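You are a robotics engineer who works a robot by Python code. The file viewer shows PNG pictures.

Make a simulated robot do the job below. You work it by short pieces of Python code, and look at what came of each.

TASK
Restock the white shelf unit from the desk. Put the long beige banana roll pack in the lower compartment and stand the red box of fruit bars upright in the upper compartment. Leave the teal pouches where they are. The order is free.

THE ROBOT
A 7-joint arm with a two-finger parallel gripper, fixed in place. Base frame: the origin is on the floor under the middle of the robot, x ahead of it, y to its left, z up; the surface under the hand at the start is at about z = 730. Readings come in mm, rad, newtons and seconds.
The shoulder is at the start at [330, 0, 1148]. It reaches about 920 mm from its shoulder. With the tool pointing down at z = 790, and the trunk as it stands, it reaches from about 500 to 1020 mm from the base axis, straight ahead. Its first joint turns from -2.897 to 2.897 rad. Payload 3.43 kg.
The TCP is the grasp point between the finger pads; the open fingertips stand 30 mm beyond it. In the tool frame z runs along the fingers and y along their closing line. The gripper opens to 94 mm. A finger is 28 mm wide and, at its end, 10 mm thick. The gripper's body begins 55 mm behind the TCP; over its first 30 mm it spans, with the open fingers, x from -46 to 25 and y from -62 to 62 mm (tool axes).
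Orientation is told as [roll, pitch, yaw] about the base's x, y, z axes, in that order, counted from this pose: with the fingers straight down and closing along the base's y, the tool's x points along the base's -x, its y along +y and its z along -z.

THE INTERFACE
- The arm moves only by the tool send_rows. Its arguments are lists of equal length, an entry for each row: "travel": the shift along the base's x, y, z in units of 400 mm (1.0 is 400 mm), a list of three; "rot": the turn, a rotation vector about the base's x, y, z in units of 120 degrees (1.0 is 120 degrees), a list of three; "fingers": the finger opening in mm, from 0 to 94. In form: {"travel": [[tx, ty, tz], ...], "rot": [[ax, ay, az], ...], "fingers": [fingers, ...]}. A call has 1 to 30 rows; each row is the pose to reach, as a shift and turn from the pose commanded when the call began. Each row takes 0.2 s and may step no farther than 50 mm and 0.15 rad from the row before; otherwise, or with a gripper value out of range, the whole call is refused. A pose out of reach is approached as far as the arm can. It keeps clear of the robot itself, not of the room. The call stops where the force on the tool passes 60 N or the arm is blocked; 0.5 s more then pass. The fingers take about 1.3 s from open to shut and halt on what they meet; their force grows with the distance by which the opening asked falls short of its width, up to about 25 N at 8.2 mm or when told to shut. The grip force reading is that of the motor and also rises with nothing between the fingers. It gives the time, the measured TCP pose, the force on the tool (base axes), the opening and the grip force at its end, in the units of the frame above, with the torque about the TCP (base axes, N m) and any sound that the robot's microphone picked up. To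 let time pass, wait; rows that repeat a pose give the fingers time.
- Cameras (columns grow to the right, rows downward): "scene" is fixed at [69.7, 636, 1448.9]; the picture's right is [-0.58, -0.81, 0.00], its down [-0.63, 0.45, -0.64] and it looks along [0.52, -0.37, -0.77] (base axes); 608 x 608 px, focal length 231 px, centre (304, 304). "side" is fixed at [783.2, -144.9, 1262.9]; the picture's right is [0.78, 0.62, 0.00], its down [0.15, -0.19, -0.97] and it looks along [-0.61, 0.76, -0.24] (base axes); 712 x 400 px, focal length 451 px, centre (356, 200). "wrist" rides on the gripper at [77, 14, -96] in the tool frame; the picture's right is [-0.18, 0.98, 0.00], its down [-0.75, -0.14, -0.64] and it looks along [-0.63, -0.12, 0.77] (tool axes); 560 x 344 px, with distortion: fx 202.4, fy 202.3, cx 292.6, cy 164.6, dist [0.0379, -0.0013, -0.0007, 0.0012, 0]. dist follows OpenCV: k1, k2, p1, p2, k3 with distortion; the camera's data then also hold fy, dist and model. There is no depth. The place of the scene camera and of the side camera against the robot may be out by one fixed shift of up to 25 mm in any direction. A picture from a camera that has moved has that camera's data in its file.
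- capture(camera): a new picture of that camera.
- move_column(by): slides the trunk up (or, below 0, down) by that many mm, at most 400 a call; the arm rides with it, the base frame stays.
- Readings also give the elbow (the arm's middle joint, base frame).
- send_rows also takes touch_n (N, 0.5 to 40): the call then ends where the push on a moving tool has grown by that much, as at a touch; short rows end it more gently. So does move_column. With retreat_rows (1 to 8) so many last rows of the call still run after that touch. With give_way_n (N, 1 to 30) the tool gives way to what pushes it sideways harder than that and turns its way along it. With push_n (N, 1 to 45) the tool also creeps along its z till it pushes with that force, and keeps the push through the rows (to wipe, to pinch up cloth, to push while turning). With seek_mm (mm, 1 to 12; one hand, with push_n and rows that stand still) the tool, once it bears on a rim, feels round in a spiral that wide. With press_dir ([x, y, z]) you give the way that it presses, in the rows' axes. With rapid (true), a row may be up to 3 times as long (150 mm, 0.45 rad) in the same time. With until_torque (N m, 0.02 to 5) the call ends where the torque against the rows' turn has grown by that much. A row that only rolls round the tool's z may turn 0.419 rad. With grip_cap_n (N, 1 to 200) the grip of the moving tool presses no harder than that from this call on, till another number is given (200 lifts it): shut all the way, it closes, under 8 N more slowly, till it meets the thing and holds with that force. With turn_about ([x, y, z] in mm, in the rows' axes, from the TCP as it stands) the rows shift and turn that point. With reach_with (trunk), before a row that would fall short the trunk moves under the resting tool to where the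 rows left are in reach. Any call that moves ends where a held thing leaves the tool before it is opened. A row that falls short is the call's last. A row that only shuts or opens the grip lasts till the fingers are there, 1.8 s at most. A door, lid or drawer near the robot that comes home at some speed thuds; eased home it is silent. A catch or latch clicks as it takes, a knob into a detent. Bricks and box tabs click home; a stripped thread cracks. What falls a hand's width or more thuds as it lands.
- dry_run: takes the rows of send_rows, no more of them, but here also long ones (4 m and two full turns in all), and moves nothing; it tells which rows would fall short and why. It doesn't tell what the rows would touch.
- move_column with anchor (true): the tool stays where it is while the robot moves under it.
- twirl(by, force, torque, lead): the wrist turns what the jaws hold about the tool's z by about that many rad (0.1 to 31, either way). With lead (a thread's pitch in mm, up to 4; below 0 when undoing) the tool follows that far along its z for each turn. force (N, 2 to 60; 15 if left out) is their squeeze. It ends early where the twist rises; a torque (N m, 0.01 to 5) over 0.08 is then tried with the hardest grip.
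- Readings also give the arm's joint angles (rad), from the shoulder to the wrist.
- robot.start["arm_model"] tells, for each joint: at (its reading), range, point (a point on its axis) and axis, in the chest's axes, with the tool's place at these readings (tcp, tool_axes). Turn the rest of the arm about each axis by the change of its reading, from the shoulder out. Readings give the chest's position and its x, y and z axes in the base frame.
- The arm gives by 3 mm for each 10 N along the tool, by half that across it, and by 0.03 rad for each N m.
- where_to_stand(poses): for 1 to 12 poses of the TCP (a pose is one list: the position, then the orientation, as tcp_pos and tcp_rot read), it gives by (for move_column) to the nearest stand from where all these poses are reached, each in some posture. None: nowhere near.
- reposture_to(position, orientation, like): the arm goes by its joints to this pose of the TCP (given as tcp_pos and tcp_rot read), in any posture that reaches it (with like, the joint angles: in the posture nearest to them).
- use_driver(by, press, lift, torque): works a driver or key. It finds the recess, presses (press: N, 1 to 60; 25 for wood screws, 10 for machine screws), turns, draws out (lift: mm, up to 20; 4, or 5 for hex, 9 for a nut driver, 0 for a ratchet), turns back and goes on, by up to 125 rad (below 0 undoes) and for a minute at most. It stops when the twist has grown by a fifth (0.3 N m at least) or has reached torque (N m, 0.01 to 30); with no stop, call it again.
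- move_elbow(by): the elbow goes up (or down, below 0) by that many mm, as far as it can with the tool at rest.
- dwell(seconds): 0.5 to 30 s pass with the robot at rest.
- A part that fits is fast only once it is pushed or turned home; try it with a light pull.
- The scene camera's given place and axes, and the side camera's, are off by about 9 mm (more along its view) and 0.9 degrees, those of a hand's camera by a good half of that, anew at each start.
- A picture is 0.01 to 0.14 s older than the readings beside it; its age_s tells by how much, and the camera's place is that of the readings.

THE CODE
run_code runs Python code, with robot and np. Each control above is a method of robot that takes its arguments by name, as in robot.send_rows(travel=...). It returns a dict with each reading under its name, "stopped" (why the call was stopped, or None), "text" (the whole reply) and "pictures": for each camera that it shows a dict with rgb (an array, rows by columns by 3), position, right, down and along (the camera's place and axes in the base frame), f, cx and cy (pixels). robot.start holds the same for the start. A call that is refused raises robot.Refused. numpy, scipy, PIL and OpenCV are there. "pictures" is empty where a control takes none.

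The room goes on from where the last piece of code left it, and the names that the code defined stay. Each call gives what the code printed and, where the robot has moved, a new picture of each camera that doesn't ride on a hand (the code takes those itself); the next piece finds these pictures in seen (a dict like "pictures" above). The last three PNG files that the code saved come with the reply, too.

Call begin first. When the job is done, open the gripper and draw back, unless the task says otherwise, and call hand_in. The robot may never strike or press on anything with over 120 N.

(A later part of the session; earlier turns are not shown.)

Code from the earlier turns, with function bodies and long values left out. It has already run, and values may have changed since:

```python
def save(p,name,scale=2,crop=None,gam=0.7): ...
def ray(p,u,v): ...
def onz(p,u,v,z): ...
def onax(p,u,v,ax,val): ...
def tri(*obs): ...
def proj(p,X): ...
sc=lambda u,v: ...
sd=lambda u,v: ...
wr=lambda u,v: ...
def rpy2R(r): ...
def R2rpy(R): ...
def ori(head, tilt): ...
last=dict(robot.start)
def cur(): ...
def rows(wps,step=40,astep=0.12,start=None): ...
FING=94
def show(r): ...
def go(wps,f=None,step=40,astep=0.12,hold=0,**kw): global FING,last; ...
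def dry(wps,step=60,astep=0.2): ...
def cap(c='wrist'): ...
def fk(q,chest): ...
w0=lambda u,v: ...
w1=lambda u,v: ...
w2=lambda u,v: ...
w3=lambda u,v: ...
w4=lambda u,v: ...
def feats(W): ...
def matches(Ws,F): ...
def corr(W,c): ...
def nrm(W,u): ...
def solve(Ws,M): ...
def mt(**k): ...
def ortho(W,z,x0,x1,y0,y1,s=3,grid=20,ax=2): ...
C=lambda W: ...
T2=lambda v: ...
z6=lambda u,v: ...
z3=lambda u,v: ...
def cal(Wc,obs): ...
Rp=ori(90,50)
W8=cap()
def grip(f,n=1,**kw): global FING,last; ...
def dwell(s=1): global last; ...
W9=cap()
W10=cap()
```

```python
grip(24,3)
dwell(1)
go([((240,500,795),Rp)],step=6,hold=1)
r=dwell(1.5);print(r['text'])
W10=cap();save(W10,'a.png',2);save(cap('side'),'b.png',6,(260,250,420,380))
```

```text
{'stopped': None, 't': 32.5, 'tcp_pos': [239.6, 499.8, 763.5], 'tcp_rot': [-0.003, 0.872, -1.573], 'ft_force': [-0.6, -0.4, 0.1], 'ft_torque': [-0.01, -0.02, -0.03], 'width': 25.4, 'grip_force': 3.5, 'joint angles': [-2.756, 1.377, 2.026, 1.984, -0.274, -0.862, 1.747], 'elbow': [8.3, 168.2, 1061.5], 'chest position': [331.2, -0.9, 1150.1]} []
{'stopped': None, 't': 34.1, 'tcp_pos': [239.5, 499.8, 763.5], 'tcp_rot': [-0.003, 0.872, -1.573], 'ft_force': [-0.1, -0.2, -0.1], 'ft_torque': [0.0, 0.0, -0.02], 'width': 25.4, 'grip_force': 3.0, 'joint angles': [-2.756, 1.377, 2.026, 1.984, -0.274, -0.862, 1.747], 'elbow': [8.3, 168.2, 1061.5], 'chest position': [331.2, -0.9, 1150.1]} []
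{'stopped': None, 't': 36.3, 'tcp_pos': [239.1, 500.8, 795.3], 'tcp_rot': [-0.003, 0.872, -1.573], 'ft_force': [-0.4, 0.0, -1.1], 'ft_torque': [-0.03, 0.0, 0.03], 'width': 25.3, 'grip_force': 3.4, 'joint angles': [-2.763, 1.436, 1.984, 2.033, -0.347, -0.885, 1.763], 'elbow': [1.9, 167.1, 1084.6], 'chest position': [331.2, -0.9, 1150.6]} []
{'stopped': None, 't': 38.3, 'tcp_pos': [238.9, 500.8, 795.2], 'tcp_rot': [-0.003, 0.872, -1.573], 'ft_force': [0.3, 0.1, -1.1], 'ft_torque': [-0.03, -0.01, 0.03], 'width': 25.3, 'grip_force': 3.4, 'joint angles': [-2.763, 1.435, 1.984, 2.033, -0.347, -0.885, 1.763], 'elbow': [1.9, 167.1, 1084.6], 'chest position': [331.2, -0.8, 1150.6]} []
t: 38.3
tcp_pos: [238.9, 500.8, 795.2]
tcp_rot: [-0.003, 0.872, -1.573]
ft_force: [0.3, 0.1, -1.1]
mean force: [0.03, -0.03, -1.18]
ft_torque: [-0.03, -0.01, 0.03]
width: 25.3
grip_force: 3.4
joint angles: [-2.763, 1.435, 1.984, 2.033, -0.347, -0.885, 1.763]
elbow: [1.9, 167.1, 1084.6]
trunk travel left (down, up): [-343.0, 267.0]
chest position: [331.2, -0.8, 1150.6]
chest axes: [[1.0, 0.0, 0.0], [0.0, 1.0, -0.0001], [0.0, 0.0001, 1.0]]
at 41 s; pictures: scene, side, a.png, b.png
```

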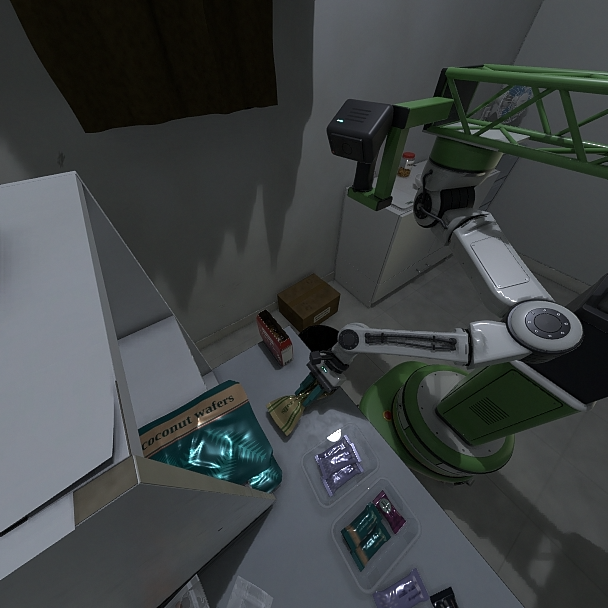

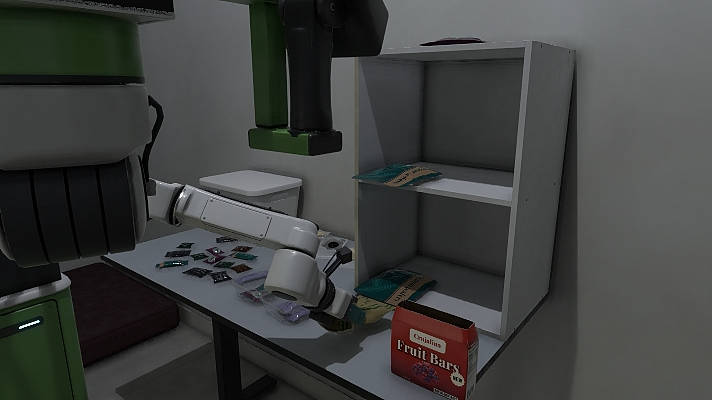

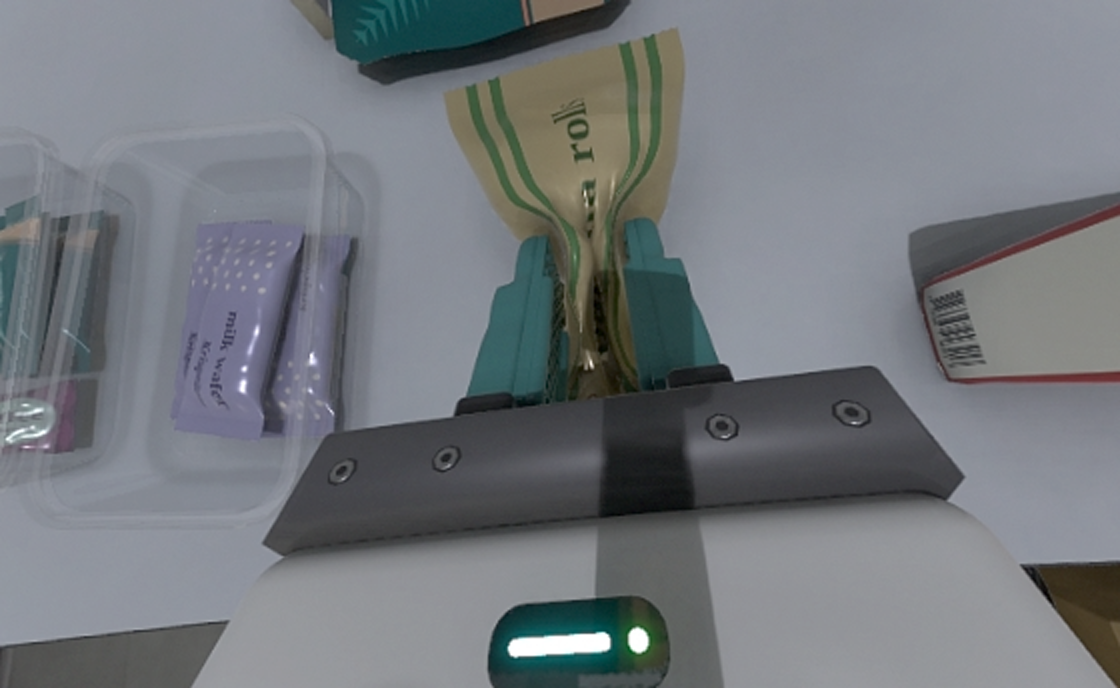

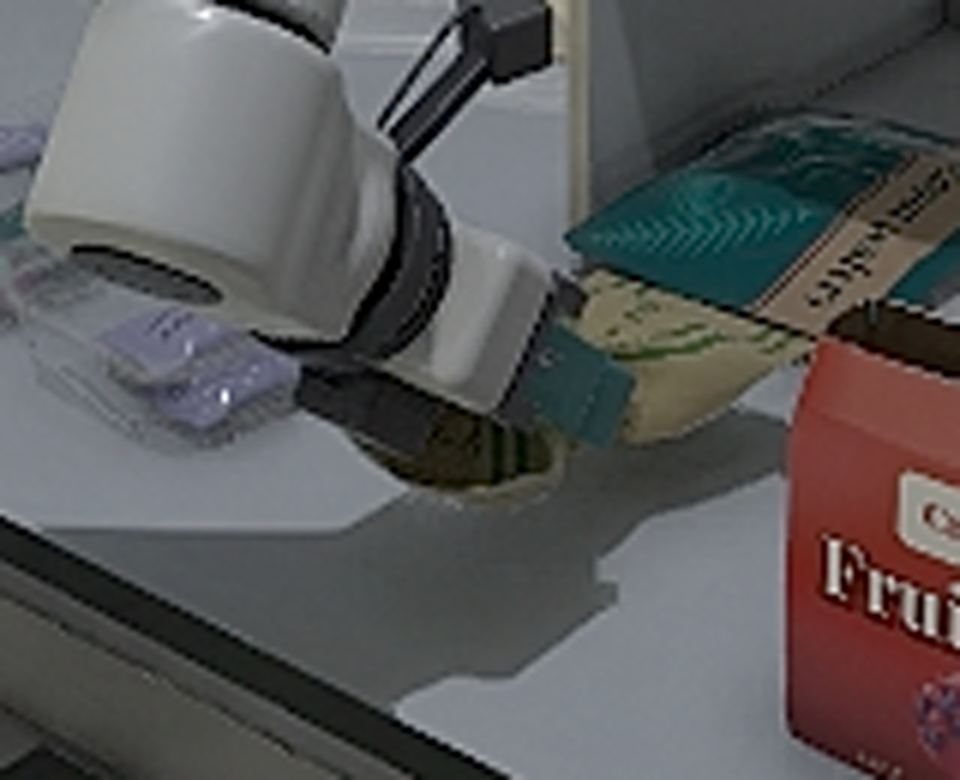

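```python
go([((240,505,920),Rp),((300,530,925),Rp),((380,580,920),Rp)],step=15,hold=1)
W11=cap();save(W11,'a.png',2);save(cap('side'),'b.png',4,(260,130,560,380))
pts,axs,t,Rt=fk(last['joint angles'],np.array(last['chest position']));print(pts.round(),axs[5].round(2))
```

```text
{'stopped': None, 't': 49.1, 'tcp_pos': [380.8, 579.1, 919.1], 'tcp_rot': [0.004, 0.874, -1.567], 'ft_force': [-0.1, 0.3, -1.1], 'ft_torque': [-0.02, 0.02, -0.01], 'width': 25.1, 'grip_force': 2.7, 'joint angles': [-2.351, 1.604, 1.754, 1.906, -0.658, -1.112, 1.714], 'elbow': [94.1, 288.8, 1161.8], 'chest position': [330.6, 0.2, 1154.7]} []
[[ 331.    0. 1255.]
 [ 331.    0. 1155.]
 [ 252.   79. 1159.]
 [  96.  290. 1160.]
 [ 173.  368. 1140.]
 [ 381.  422. 1050.]
 [ 381.  476. 1005.]] [ 0.15 -0.63 -0.76]
at 51 s; pictures: scene, side, a.png, b.png
```

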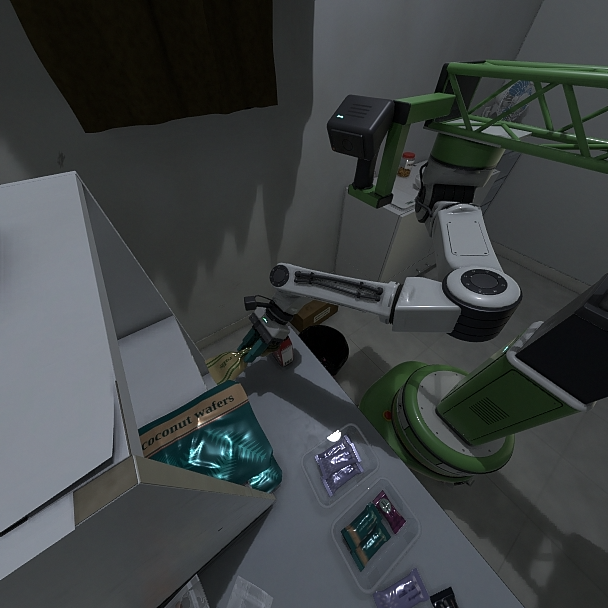

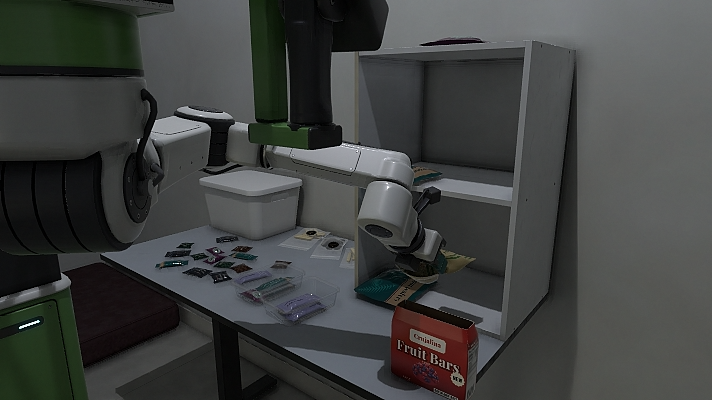

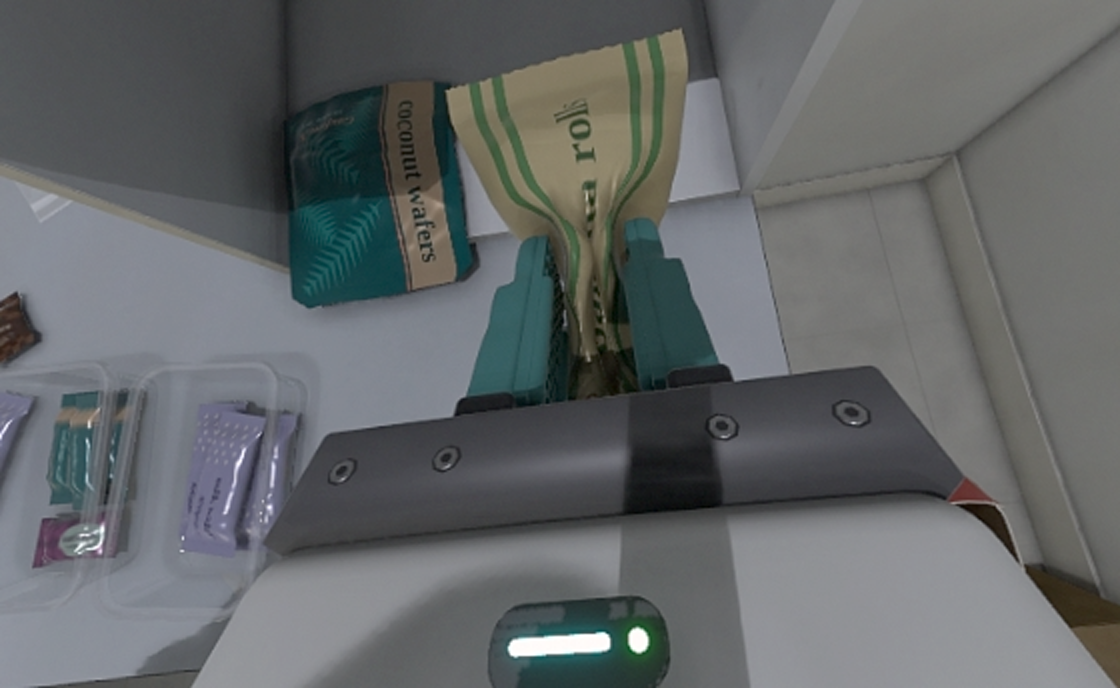

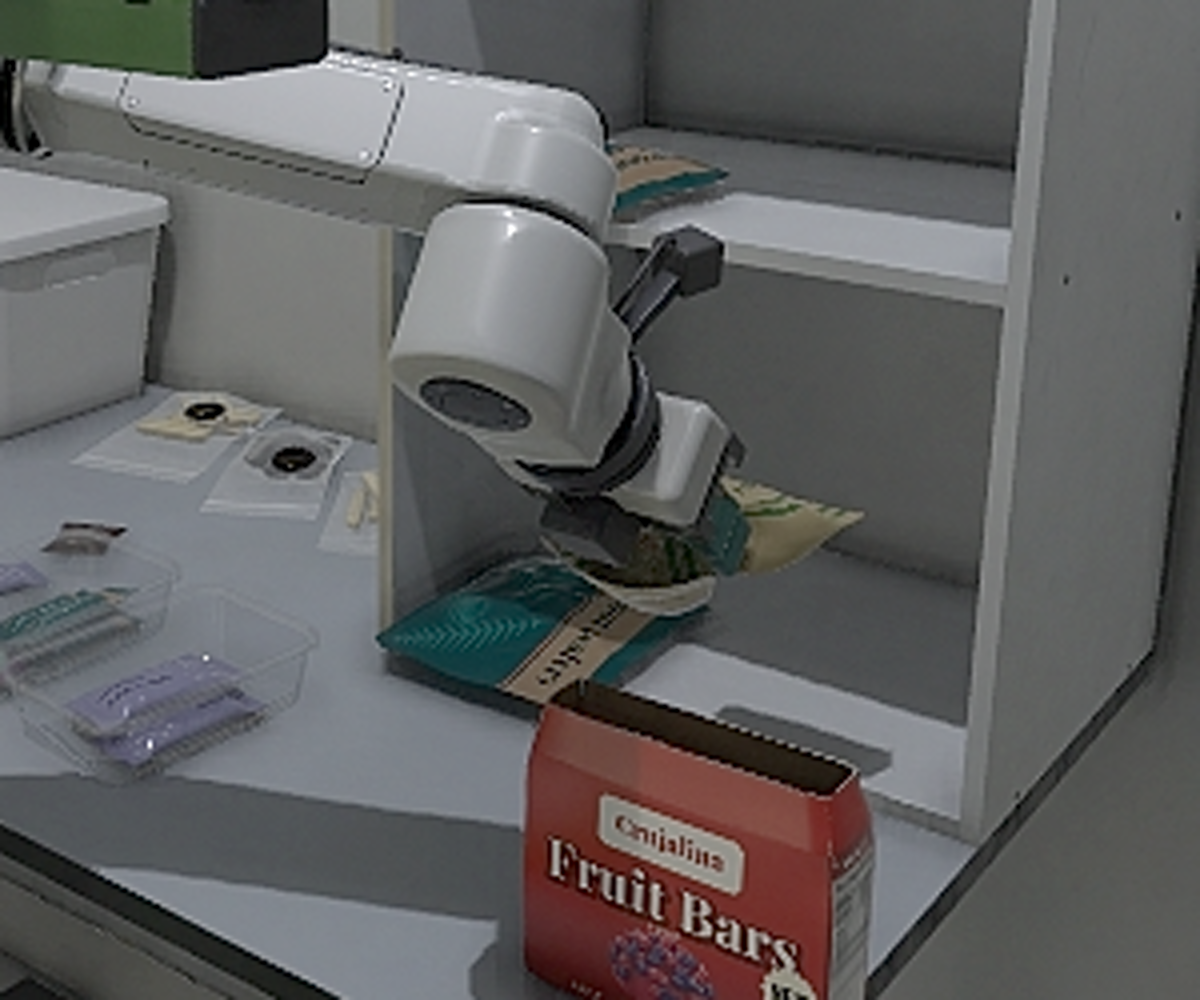

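```python
go([((380,640,882),Rp),((380,690,848),Rp),((380,735,818),Rp)],step=15,hold=1,touch_n=5)
W12=cap();save(W12,'a.png',2);save(cap('side'),'b.png',4,(260,130,560,380));save(cap('scene'),'c.png',4,(100,230,400,480))
pts,axs,t,Rt=fk(last['joint angles'],np.array(last['chest position']));print(pts.round(),axs[5].round(2))
```

```text
{'stopped': None, 't': 58.4, 'tcp_pos': [380.3, 736.8, 819.2], 'tcp_rot': [0.005, 0.874, -1.568], 'ft_force': [-1.0, 0.5, -0.9], 'ft_torque': [-0.01, -0.03, -0.01], 'width': 25.0, 'grip_force': 2.6, 'joint angles': [-2.047, 1.415, 1.815, 1.093, -0.735, -0.686, 2.016], 'elbow': [195.2, 340.6, 1092.5], 'chest position': [330.6, 0.3, 1154.7]} []
[[ 331.    0. 1255.]
 [ 331.    0. 1155.]
 [ 280.   98. 1138.]
 [ 196.  341. 1088.]
 [ 226.  444. 1058.]
 [ 382.  579.  949.]
 [ 382.  633.  905.]] [ 0.43 -0.58 -0.69]
at 61 s; pictures: scene, side, a.png, b.png, c.png
```

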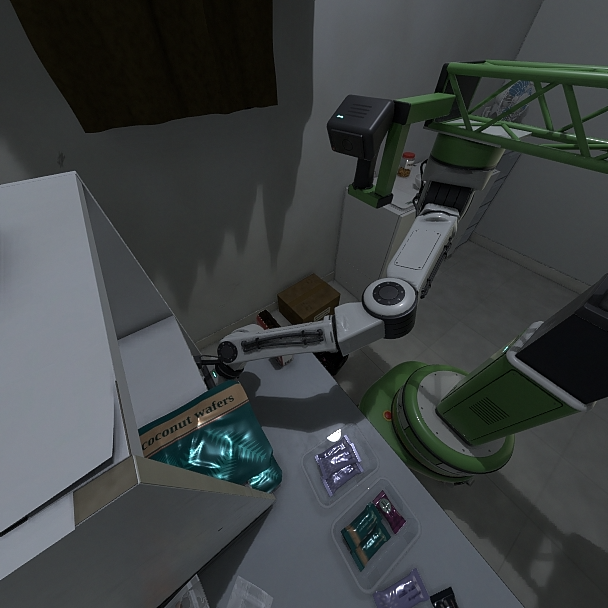

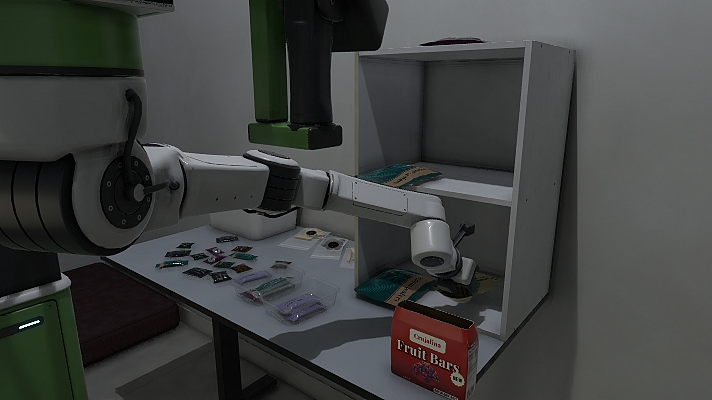

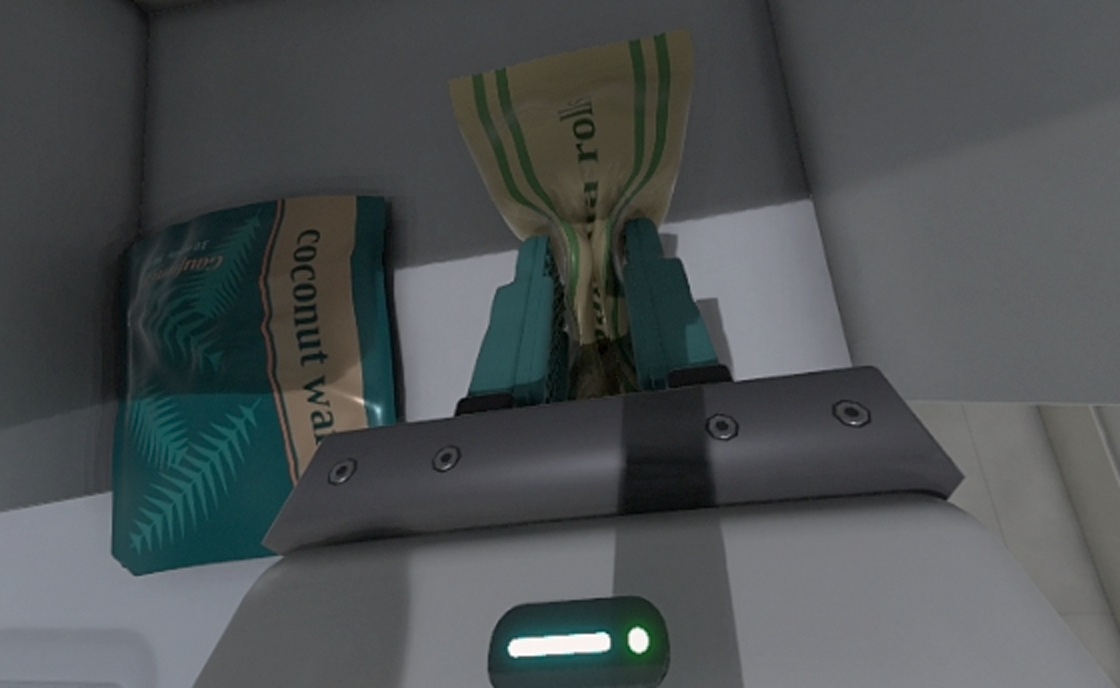

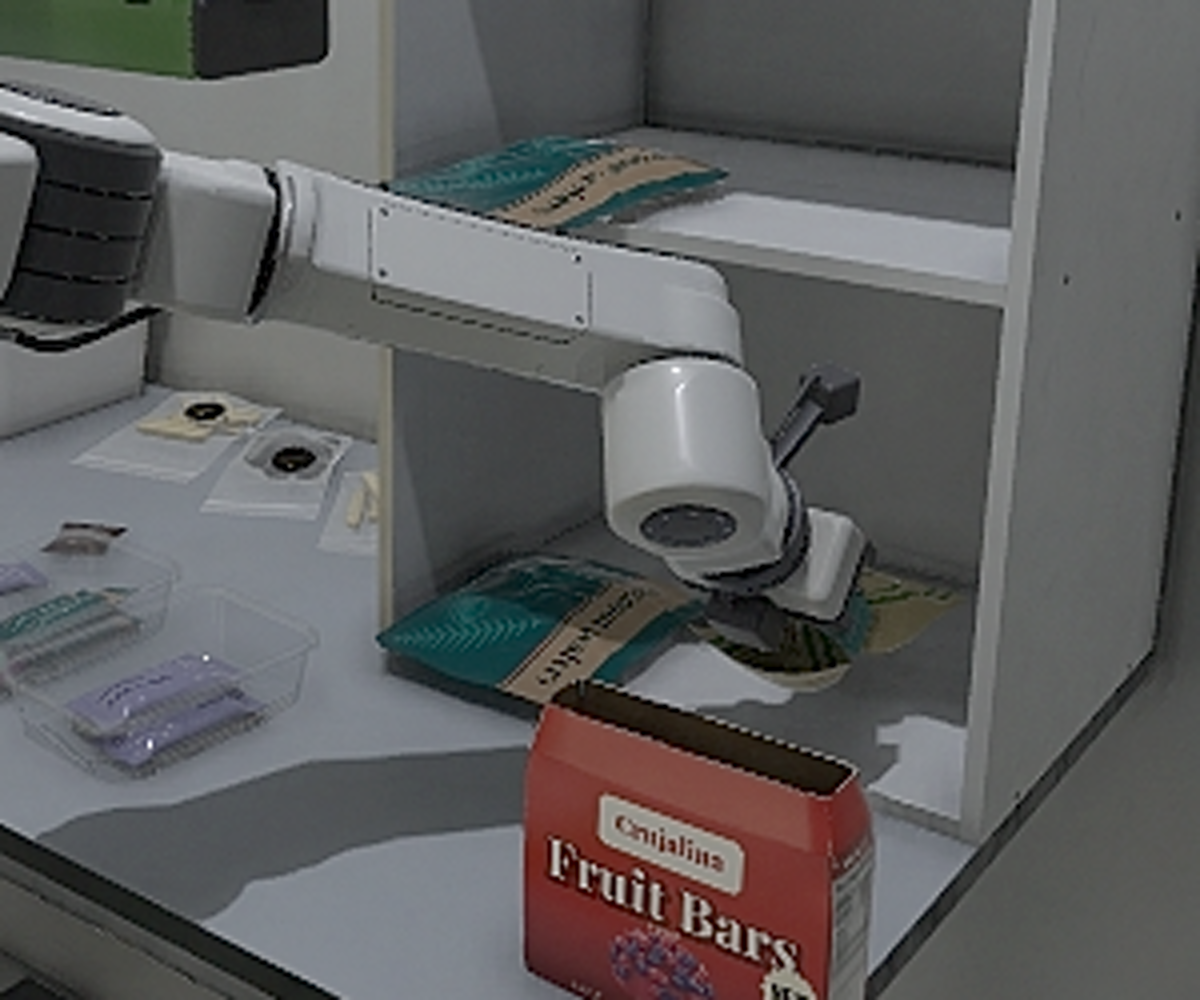

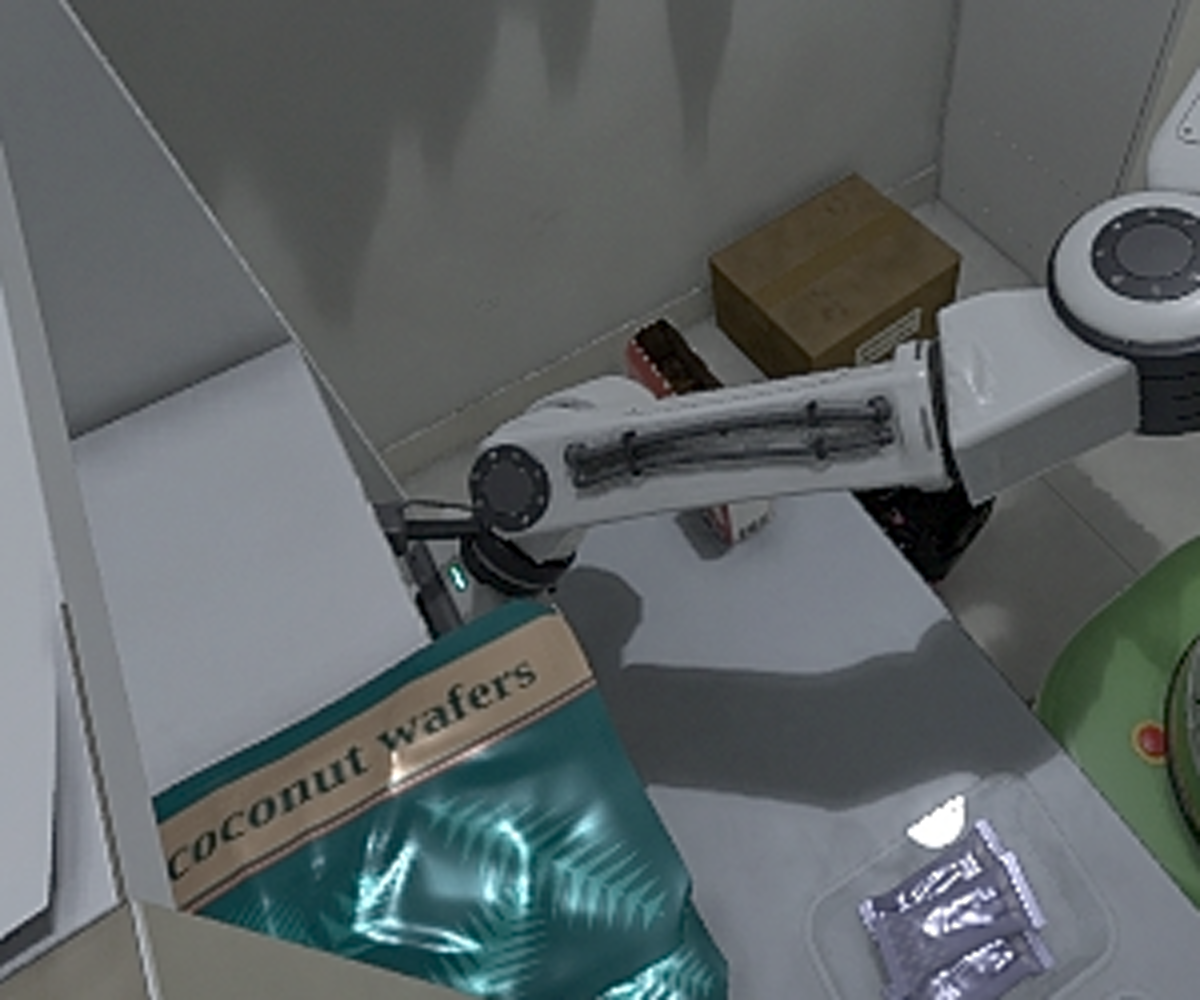

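```python
go([((386,762,803),Rp),((388,788,795),Rp)],step=8,hold=1,touch_n=4)
r=dwell(0.6);print(r['text'].split('\n')[4])
W13=cap();save(W13,'a.png',2);save(cap('side'),'b.png',4,(260,130,560,380));save(cap('scene'),'c.png',4,(100,230,400,480))
pts,axs,t,Rt=fk(last['joint angles'],np.array(last['chest position']));print(pts.round(),axs[5].round(2))
```

```text
{'stopped': None, 't': 63.7, 'tcp_pos': [388.2, 785.8, 795.8], 'tcp_rot': [-0.004, 0.867, -1.572], 'ft_force': [-0.3, -0.3, -1.1], 'ft_torque': [-0.04, -0.01, -0.01], 'width': 25.0, 'grip_force': 2.1, 'joint angles': [-1.864, 1.332, 1.758, 0.651, -0.958, -0.52, 2.342], 'elbow': [260.3, 354.6, 1061.8], 'chest position': [330.6, 0.3, 1154.7]} []
{'stopped': None, 't': 64.8, 'tcp_pos': [388.3, 785.8, 796.0], 'tcp_rot': [-0.004, 0.867, -1.572], 'ft_force': [-0.6, -0.6, -1.2], 'ft_torque': [-0.01, 0.02, 0.0], 'width': 25.0, 'grip_force': 2.3, 'joint angles': [-1.864, 1.332, 1.758, 0.653, -0.956, -0.52, 2.339], 'elbow': [261.8, 351.8, 1058.9], 'chest position': [330.6, 0.3, 1154.7]} []
mean force: [0.25, -0.03, -1.07]
[[ 331.    0. 1255.]
 [ 331.    0. 1155.]
 [ 299.  104. 1129.]
 [ 262.  354. 1060.]
 [ 265.  462. 1029.]
 [ 389.  630.  927.]
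 [ 389.  683.  882.]] [ 0.69 -0.46 -0.55]
at 69 s; pictures: scene, side, a.png, b.png, c.png
```

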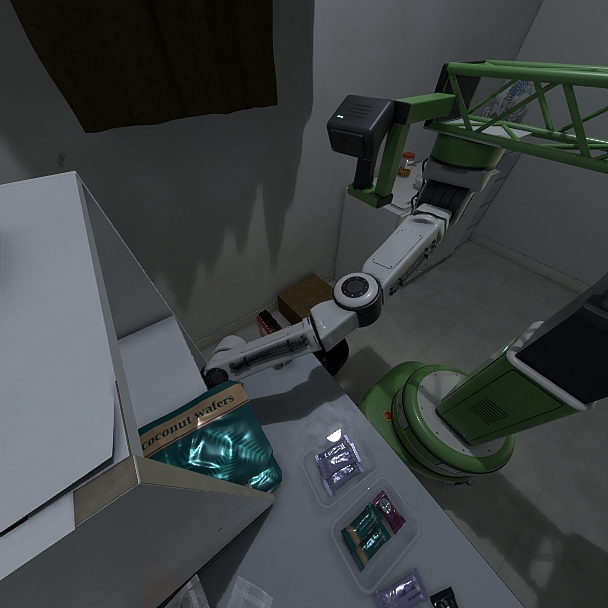

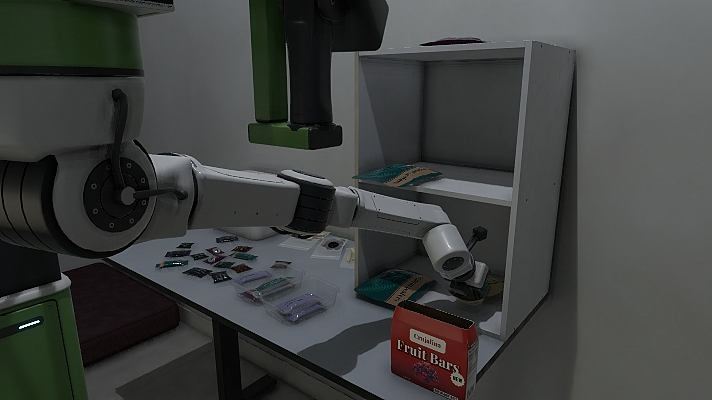

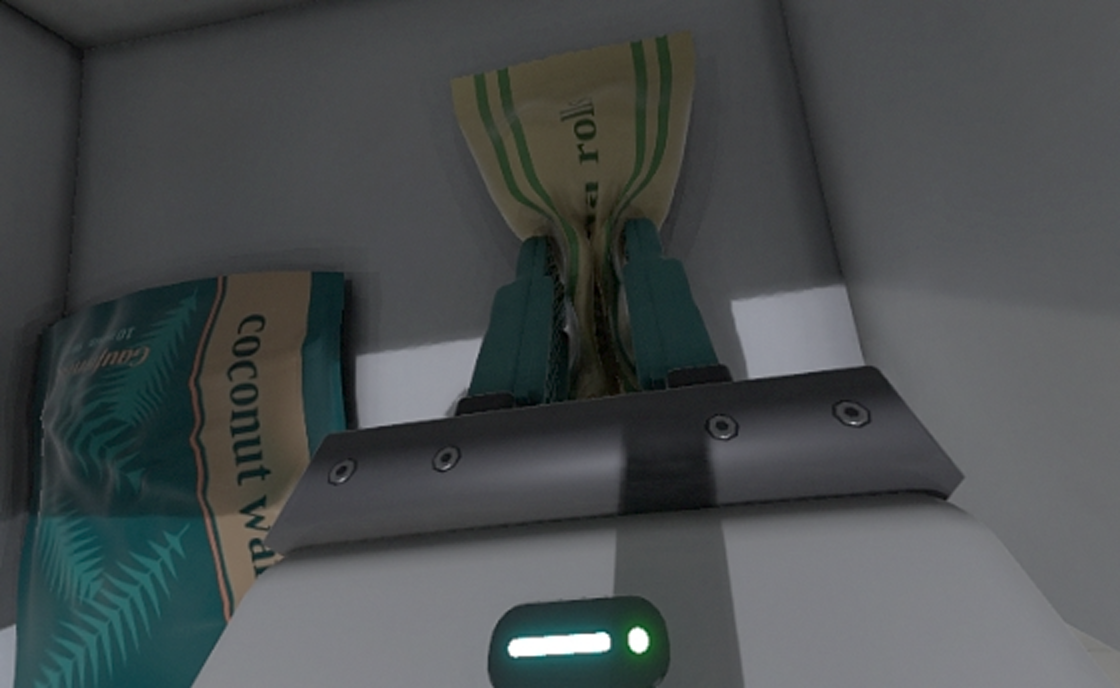

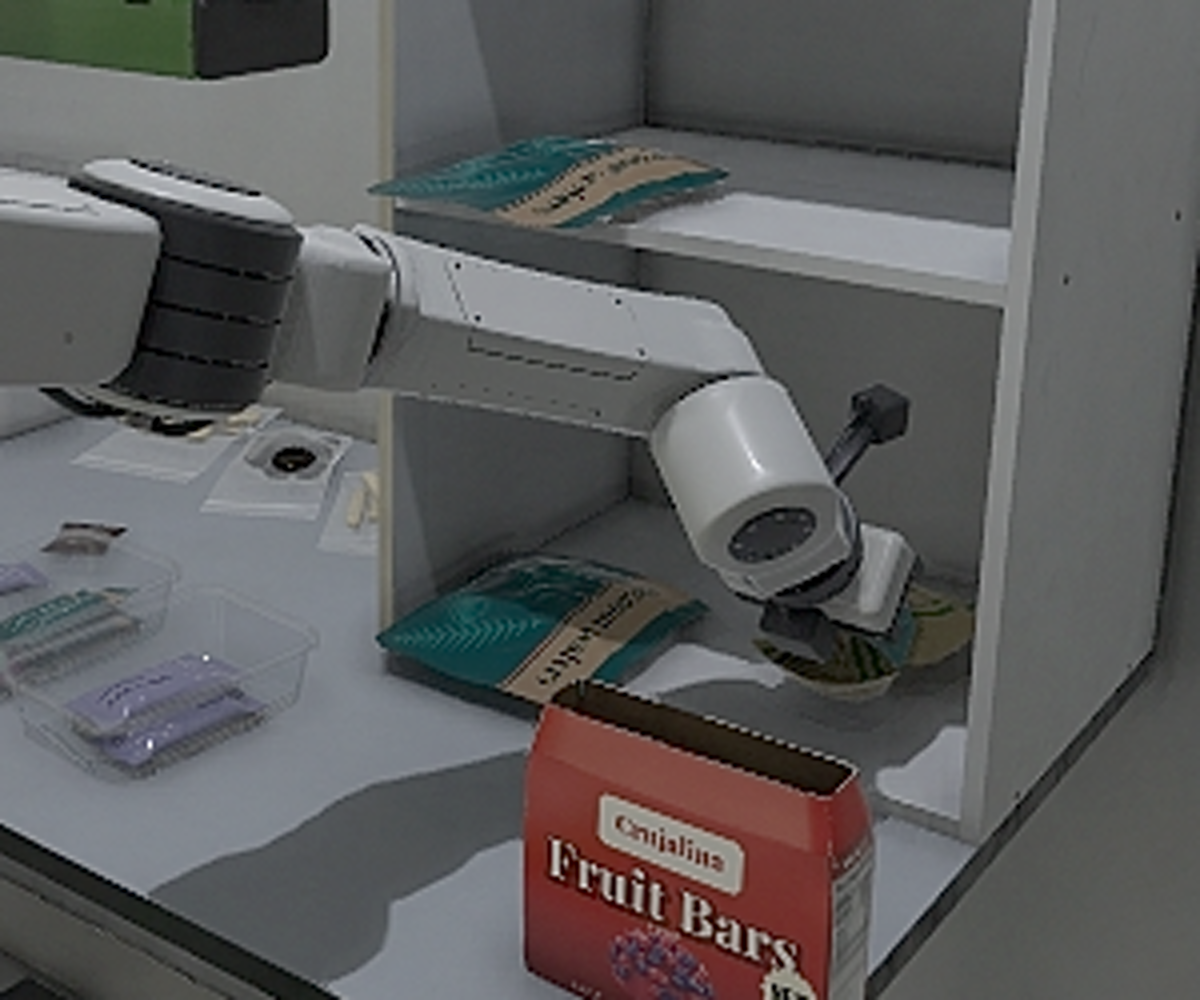

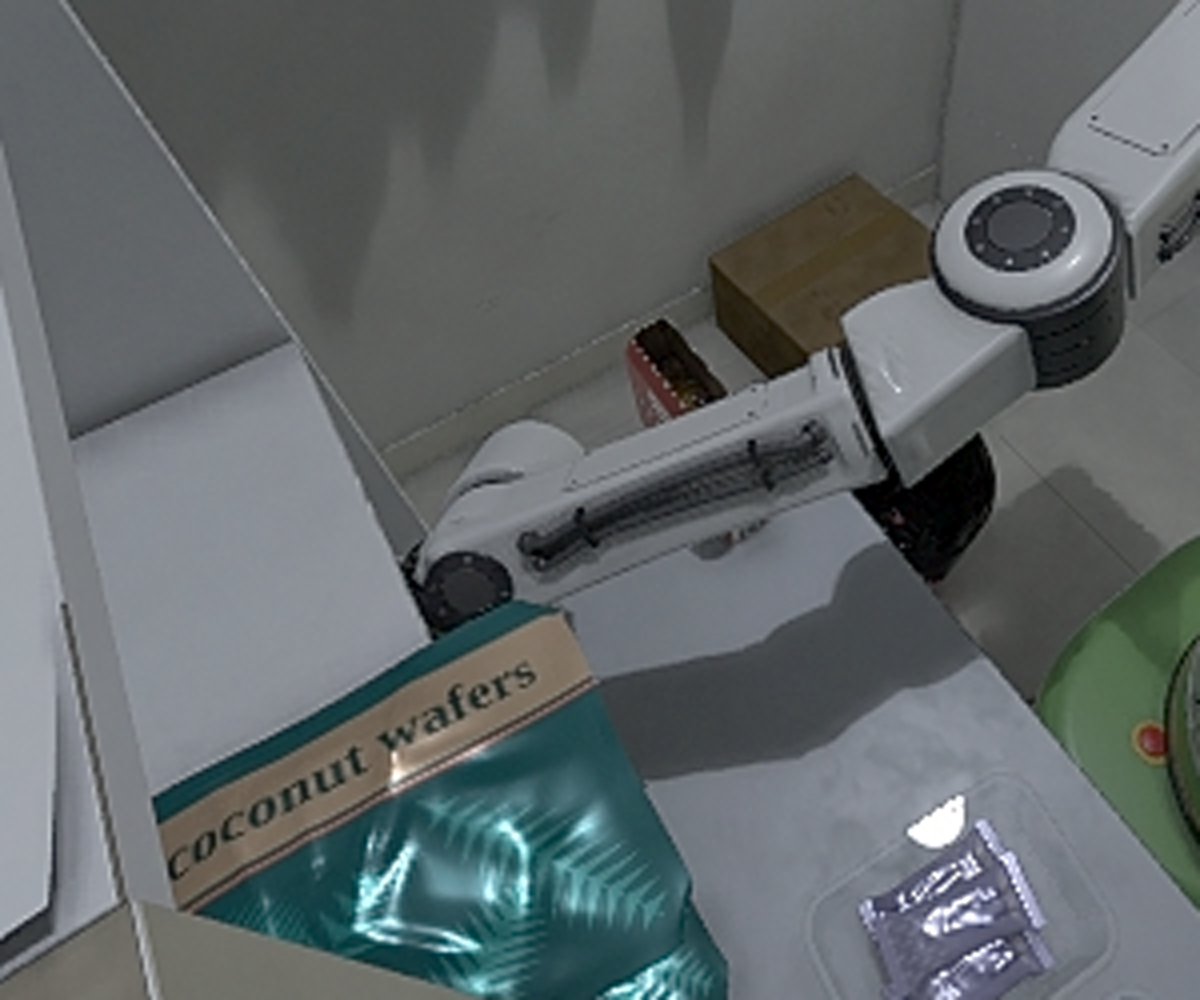

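```python
def mf(r):
    return r.get('mean force')
for z in (786,781,778):
    go([((388,790,z),Rp)],step=3,hold=1,touch_n=3)
    r=robot.dwell(seconds=0.8);last=r;print(z,r['tcp_pos'],mf(r))
    if mf(r)[2]>-0.25: break
W14=cap();save(W14,'a.png',2);save(cap('side'),'b.png',6,(380,200,540,360))
```

```text
{'stopped': None, 't': 73.4, 'tcp_pos': [387.9, 791.5, 784.9], 'tcp_rot': [0.004, 0.872, -1.566], 'ft_force': [-0.2, -0.2, -1.5], 'ft_torque': [0.02, 0.0, 0.0], 'width': 24.9, 'grip_force': 2.4, 'joint angles': [-1.833, 1.304, 1.735, 0.569, -0.99, -0.48, 2.402], 'elbow': [275.1, 353.8, 1051.1], 'chest position': [330.6, 0.3, 1154.7]} []
786 [387.9, 791.5, 785.1] [0.28, 0.22, -1.15]
{'stopped': None, 't': 76.0, 'tcp_pos': [388.5, 790.1, 781.4], 'tcp_rot': [-0.008, 0.876, -1.575], 'ft_force': [-0.6, -0.4, -0.8], 'ft_torque': [-0.02, 0.01, -0.01], 'width': 24.9, 'grip_force': 3.3, 'joint angles': [-1.831, 1.3, 1.744, 0.574, -0.965, -0.476, 2.377], 'elbow': [273.8, 352.9, 1051.6], 'chest position': [330.6, 0.3, 1154.7]} []
781 [388.5, 790.2, 781.7] [0.04, 0.09, -1.06]
{'stopped': None, 't': 78.5, 'tcp_pos': [387.2, 789.3, 778.0], 'tcp_rot': [0.003, 0.872, -1.577], 'ft_force': [0.6, 0.2, 0.1], 'ft_torque': [-0.01, -0.02, 0.03], 'width': 24.9, 'grip_force': 2.4, 'joint angles': [-1.834, 1.29, 1.733, 0.562, -0.993, -0.464, 2.421], 'elbow': [273.4, 352.3, 1047.4], 'chest position': [330.5, 0.2, 1154.7]} []
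778 [387.3, 789.1, 777.6] [0.05, 0.58, -0.39]
at 82 s; pictures: scene, side, a.png, b.png
```

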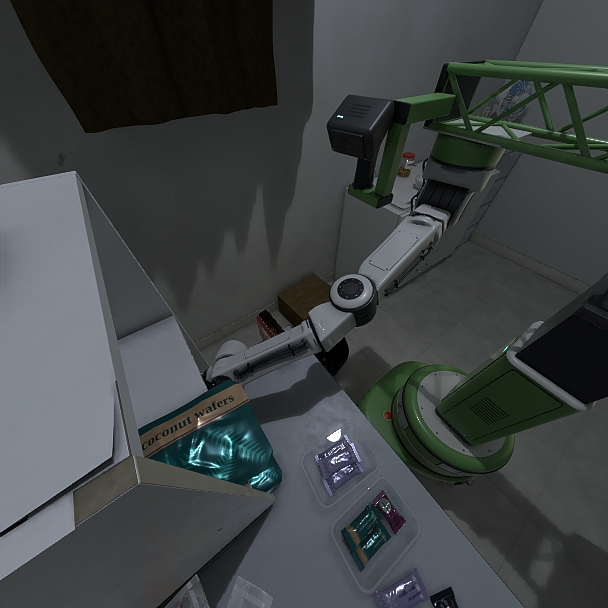

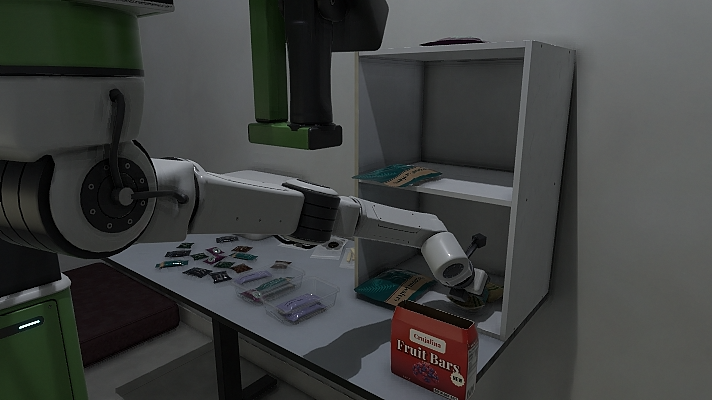

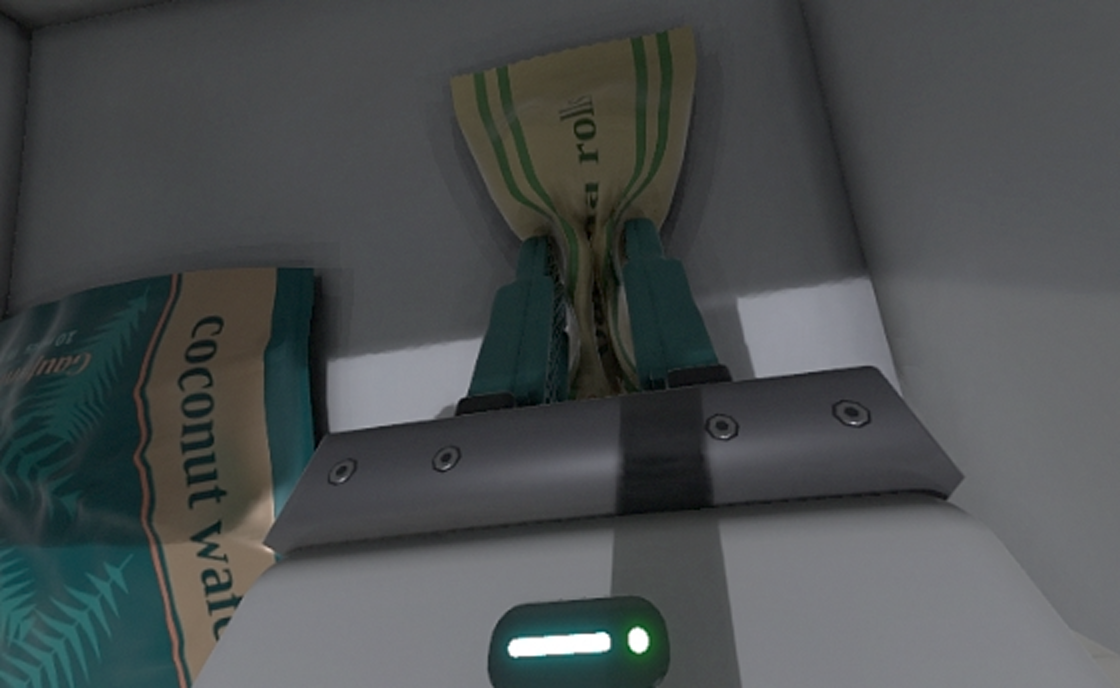

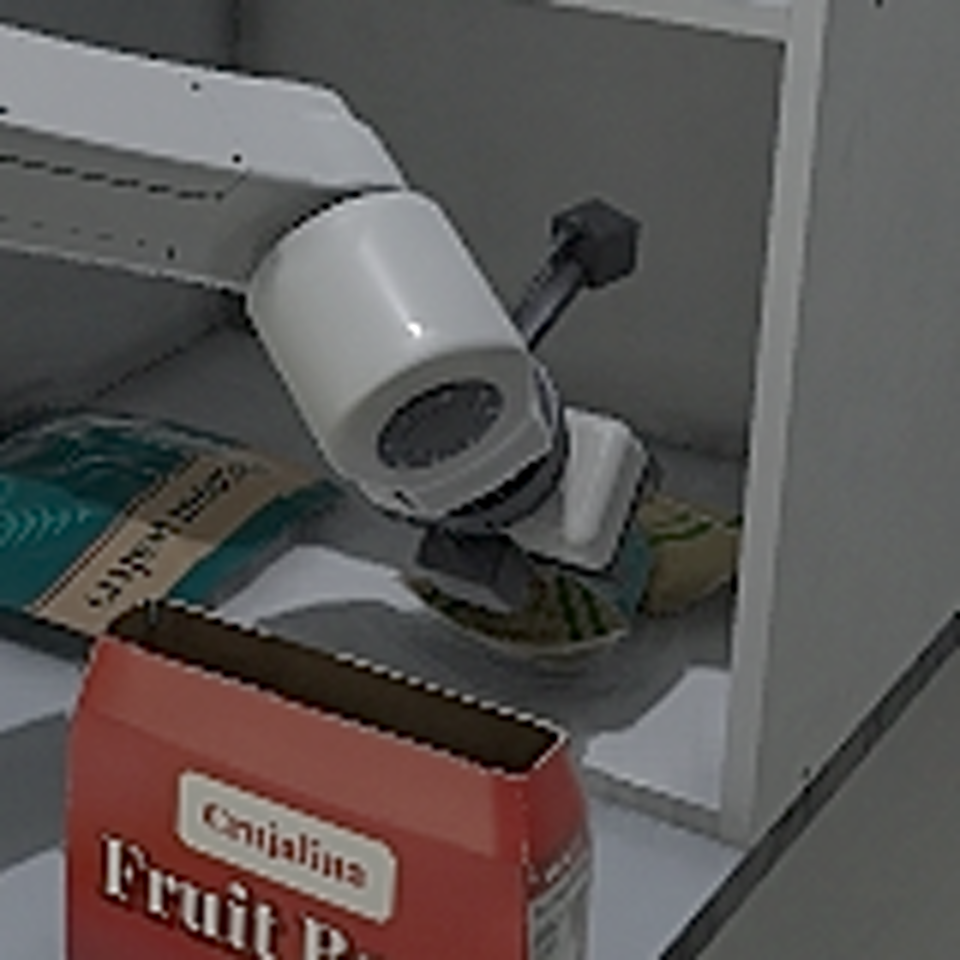

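```python
grip(60,1);grip(94,2)
W15=cap();save(W15,'a.png',2)
go([((387,780,803),Rp),((383,745,822),Rp)],step=8,hold=1,touch_n=4)
W16=cap();save(W16,'b.png',2);save(cap('side'),'c.png',6,(380,200,540,360))
```

```text
{'stopped': None, 't': 86.6, 'tcp_pos': [387.3, 789.6, 777.2], 'tcp_rot': [0.003, 0.871, -1.574], 'ft_force': [1.0, -0.4, 0.0], 'ft_torque': [0.02, -0.03, -0.01], 'width': 60.1, 'grip_force': 0.0, 'joint angles': [-1.833, 1.29, 1.731, 0.559, -0.995, -0.463, 2.423], 'elbow': [272.0, 352.2, 1047.6], 'chest position': [330.6, 0.2, 1154.7]} []
{'stopped': None, 't': 88.0, 'tcp_pos': [387.0, 789.0, 778.9], 'tcp_rot': [0.003, 0.871, -1.574], 'ft_force': [0.0, 0.6, -0.2], 'ft_torque': [-0.02, 0.0, 0.01], 'width': 94.1, 'grip_force': 0.2, 'joint angles': [-1.833, 1.29, 1.731, 0.56, -0.997, -0.464, 2.424], 'elbow': [272.0, 352.2, 1047.6], 'chest position': [330.6, 0.2, 1154.7]} []
{'stopped': None, 't': 91.3, 'tcp_pos': [383.4, 745.7, 820.4], 'tcp_rot': [0.003, 0.872, -1.564], 'ft_force': [0.8, 0.2, 0.5], 'ft_torque': [-0.02, 0.01, 0.0], 'width': 94.1, 'grip_force': 0.0, 'joint angles': [-2.021, 1.417, 1.813, 1.038, -0.775, -0.668, 2.054], 'elbow': [203.1, 342.5, 1089.4], 'chest position': [330.6, 0.2, 1154.8]} []
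at 91 s; pictures: scene, side, a.png, b.png, c.png
```

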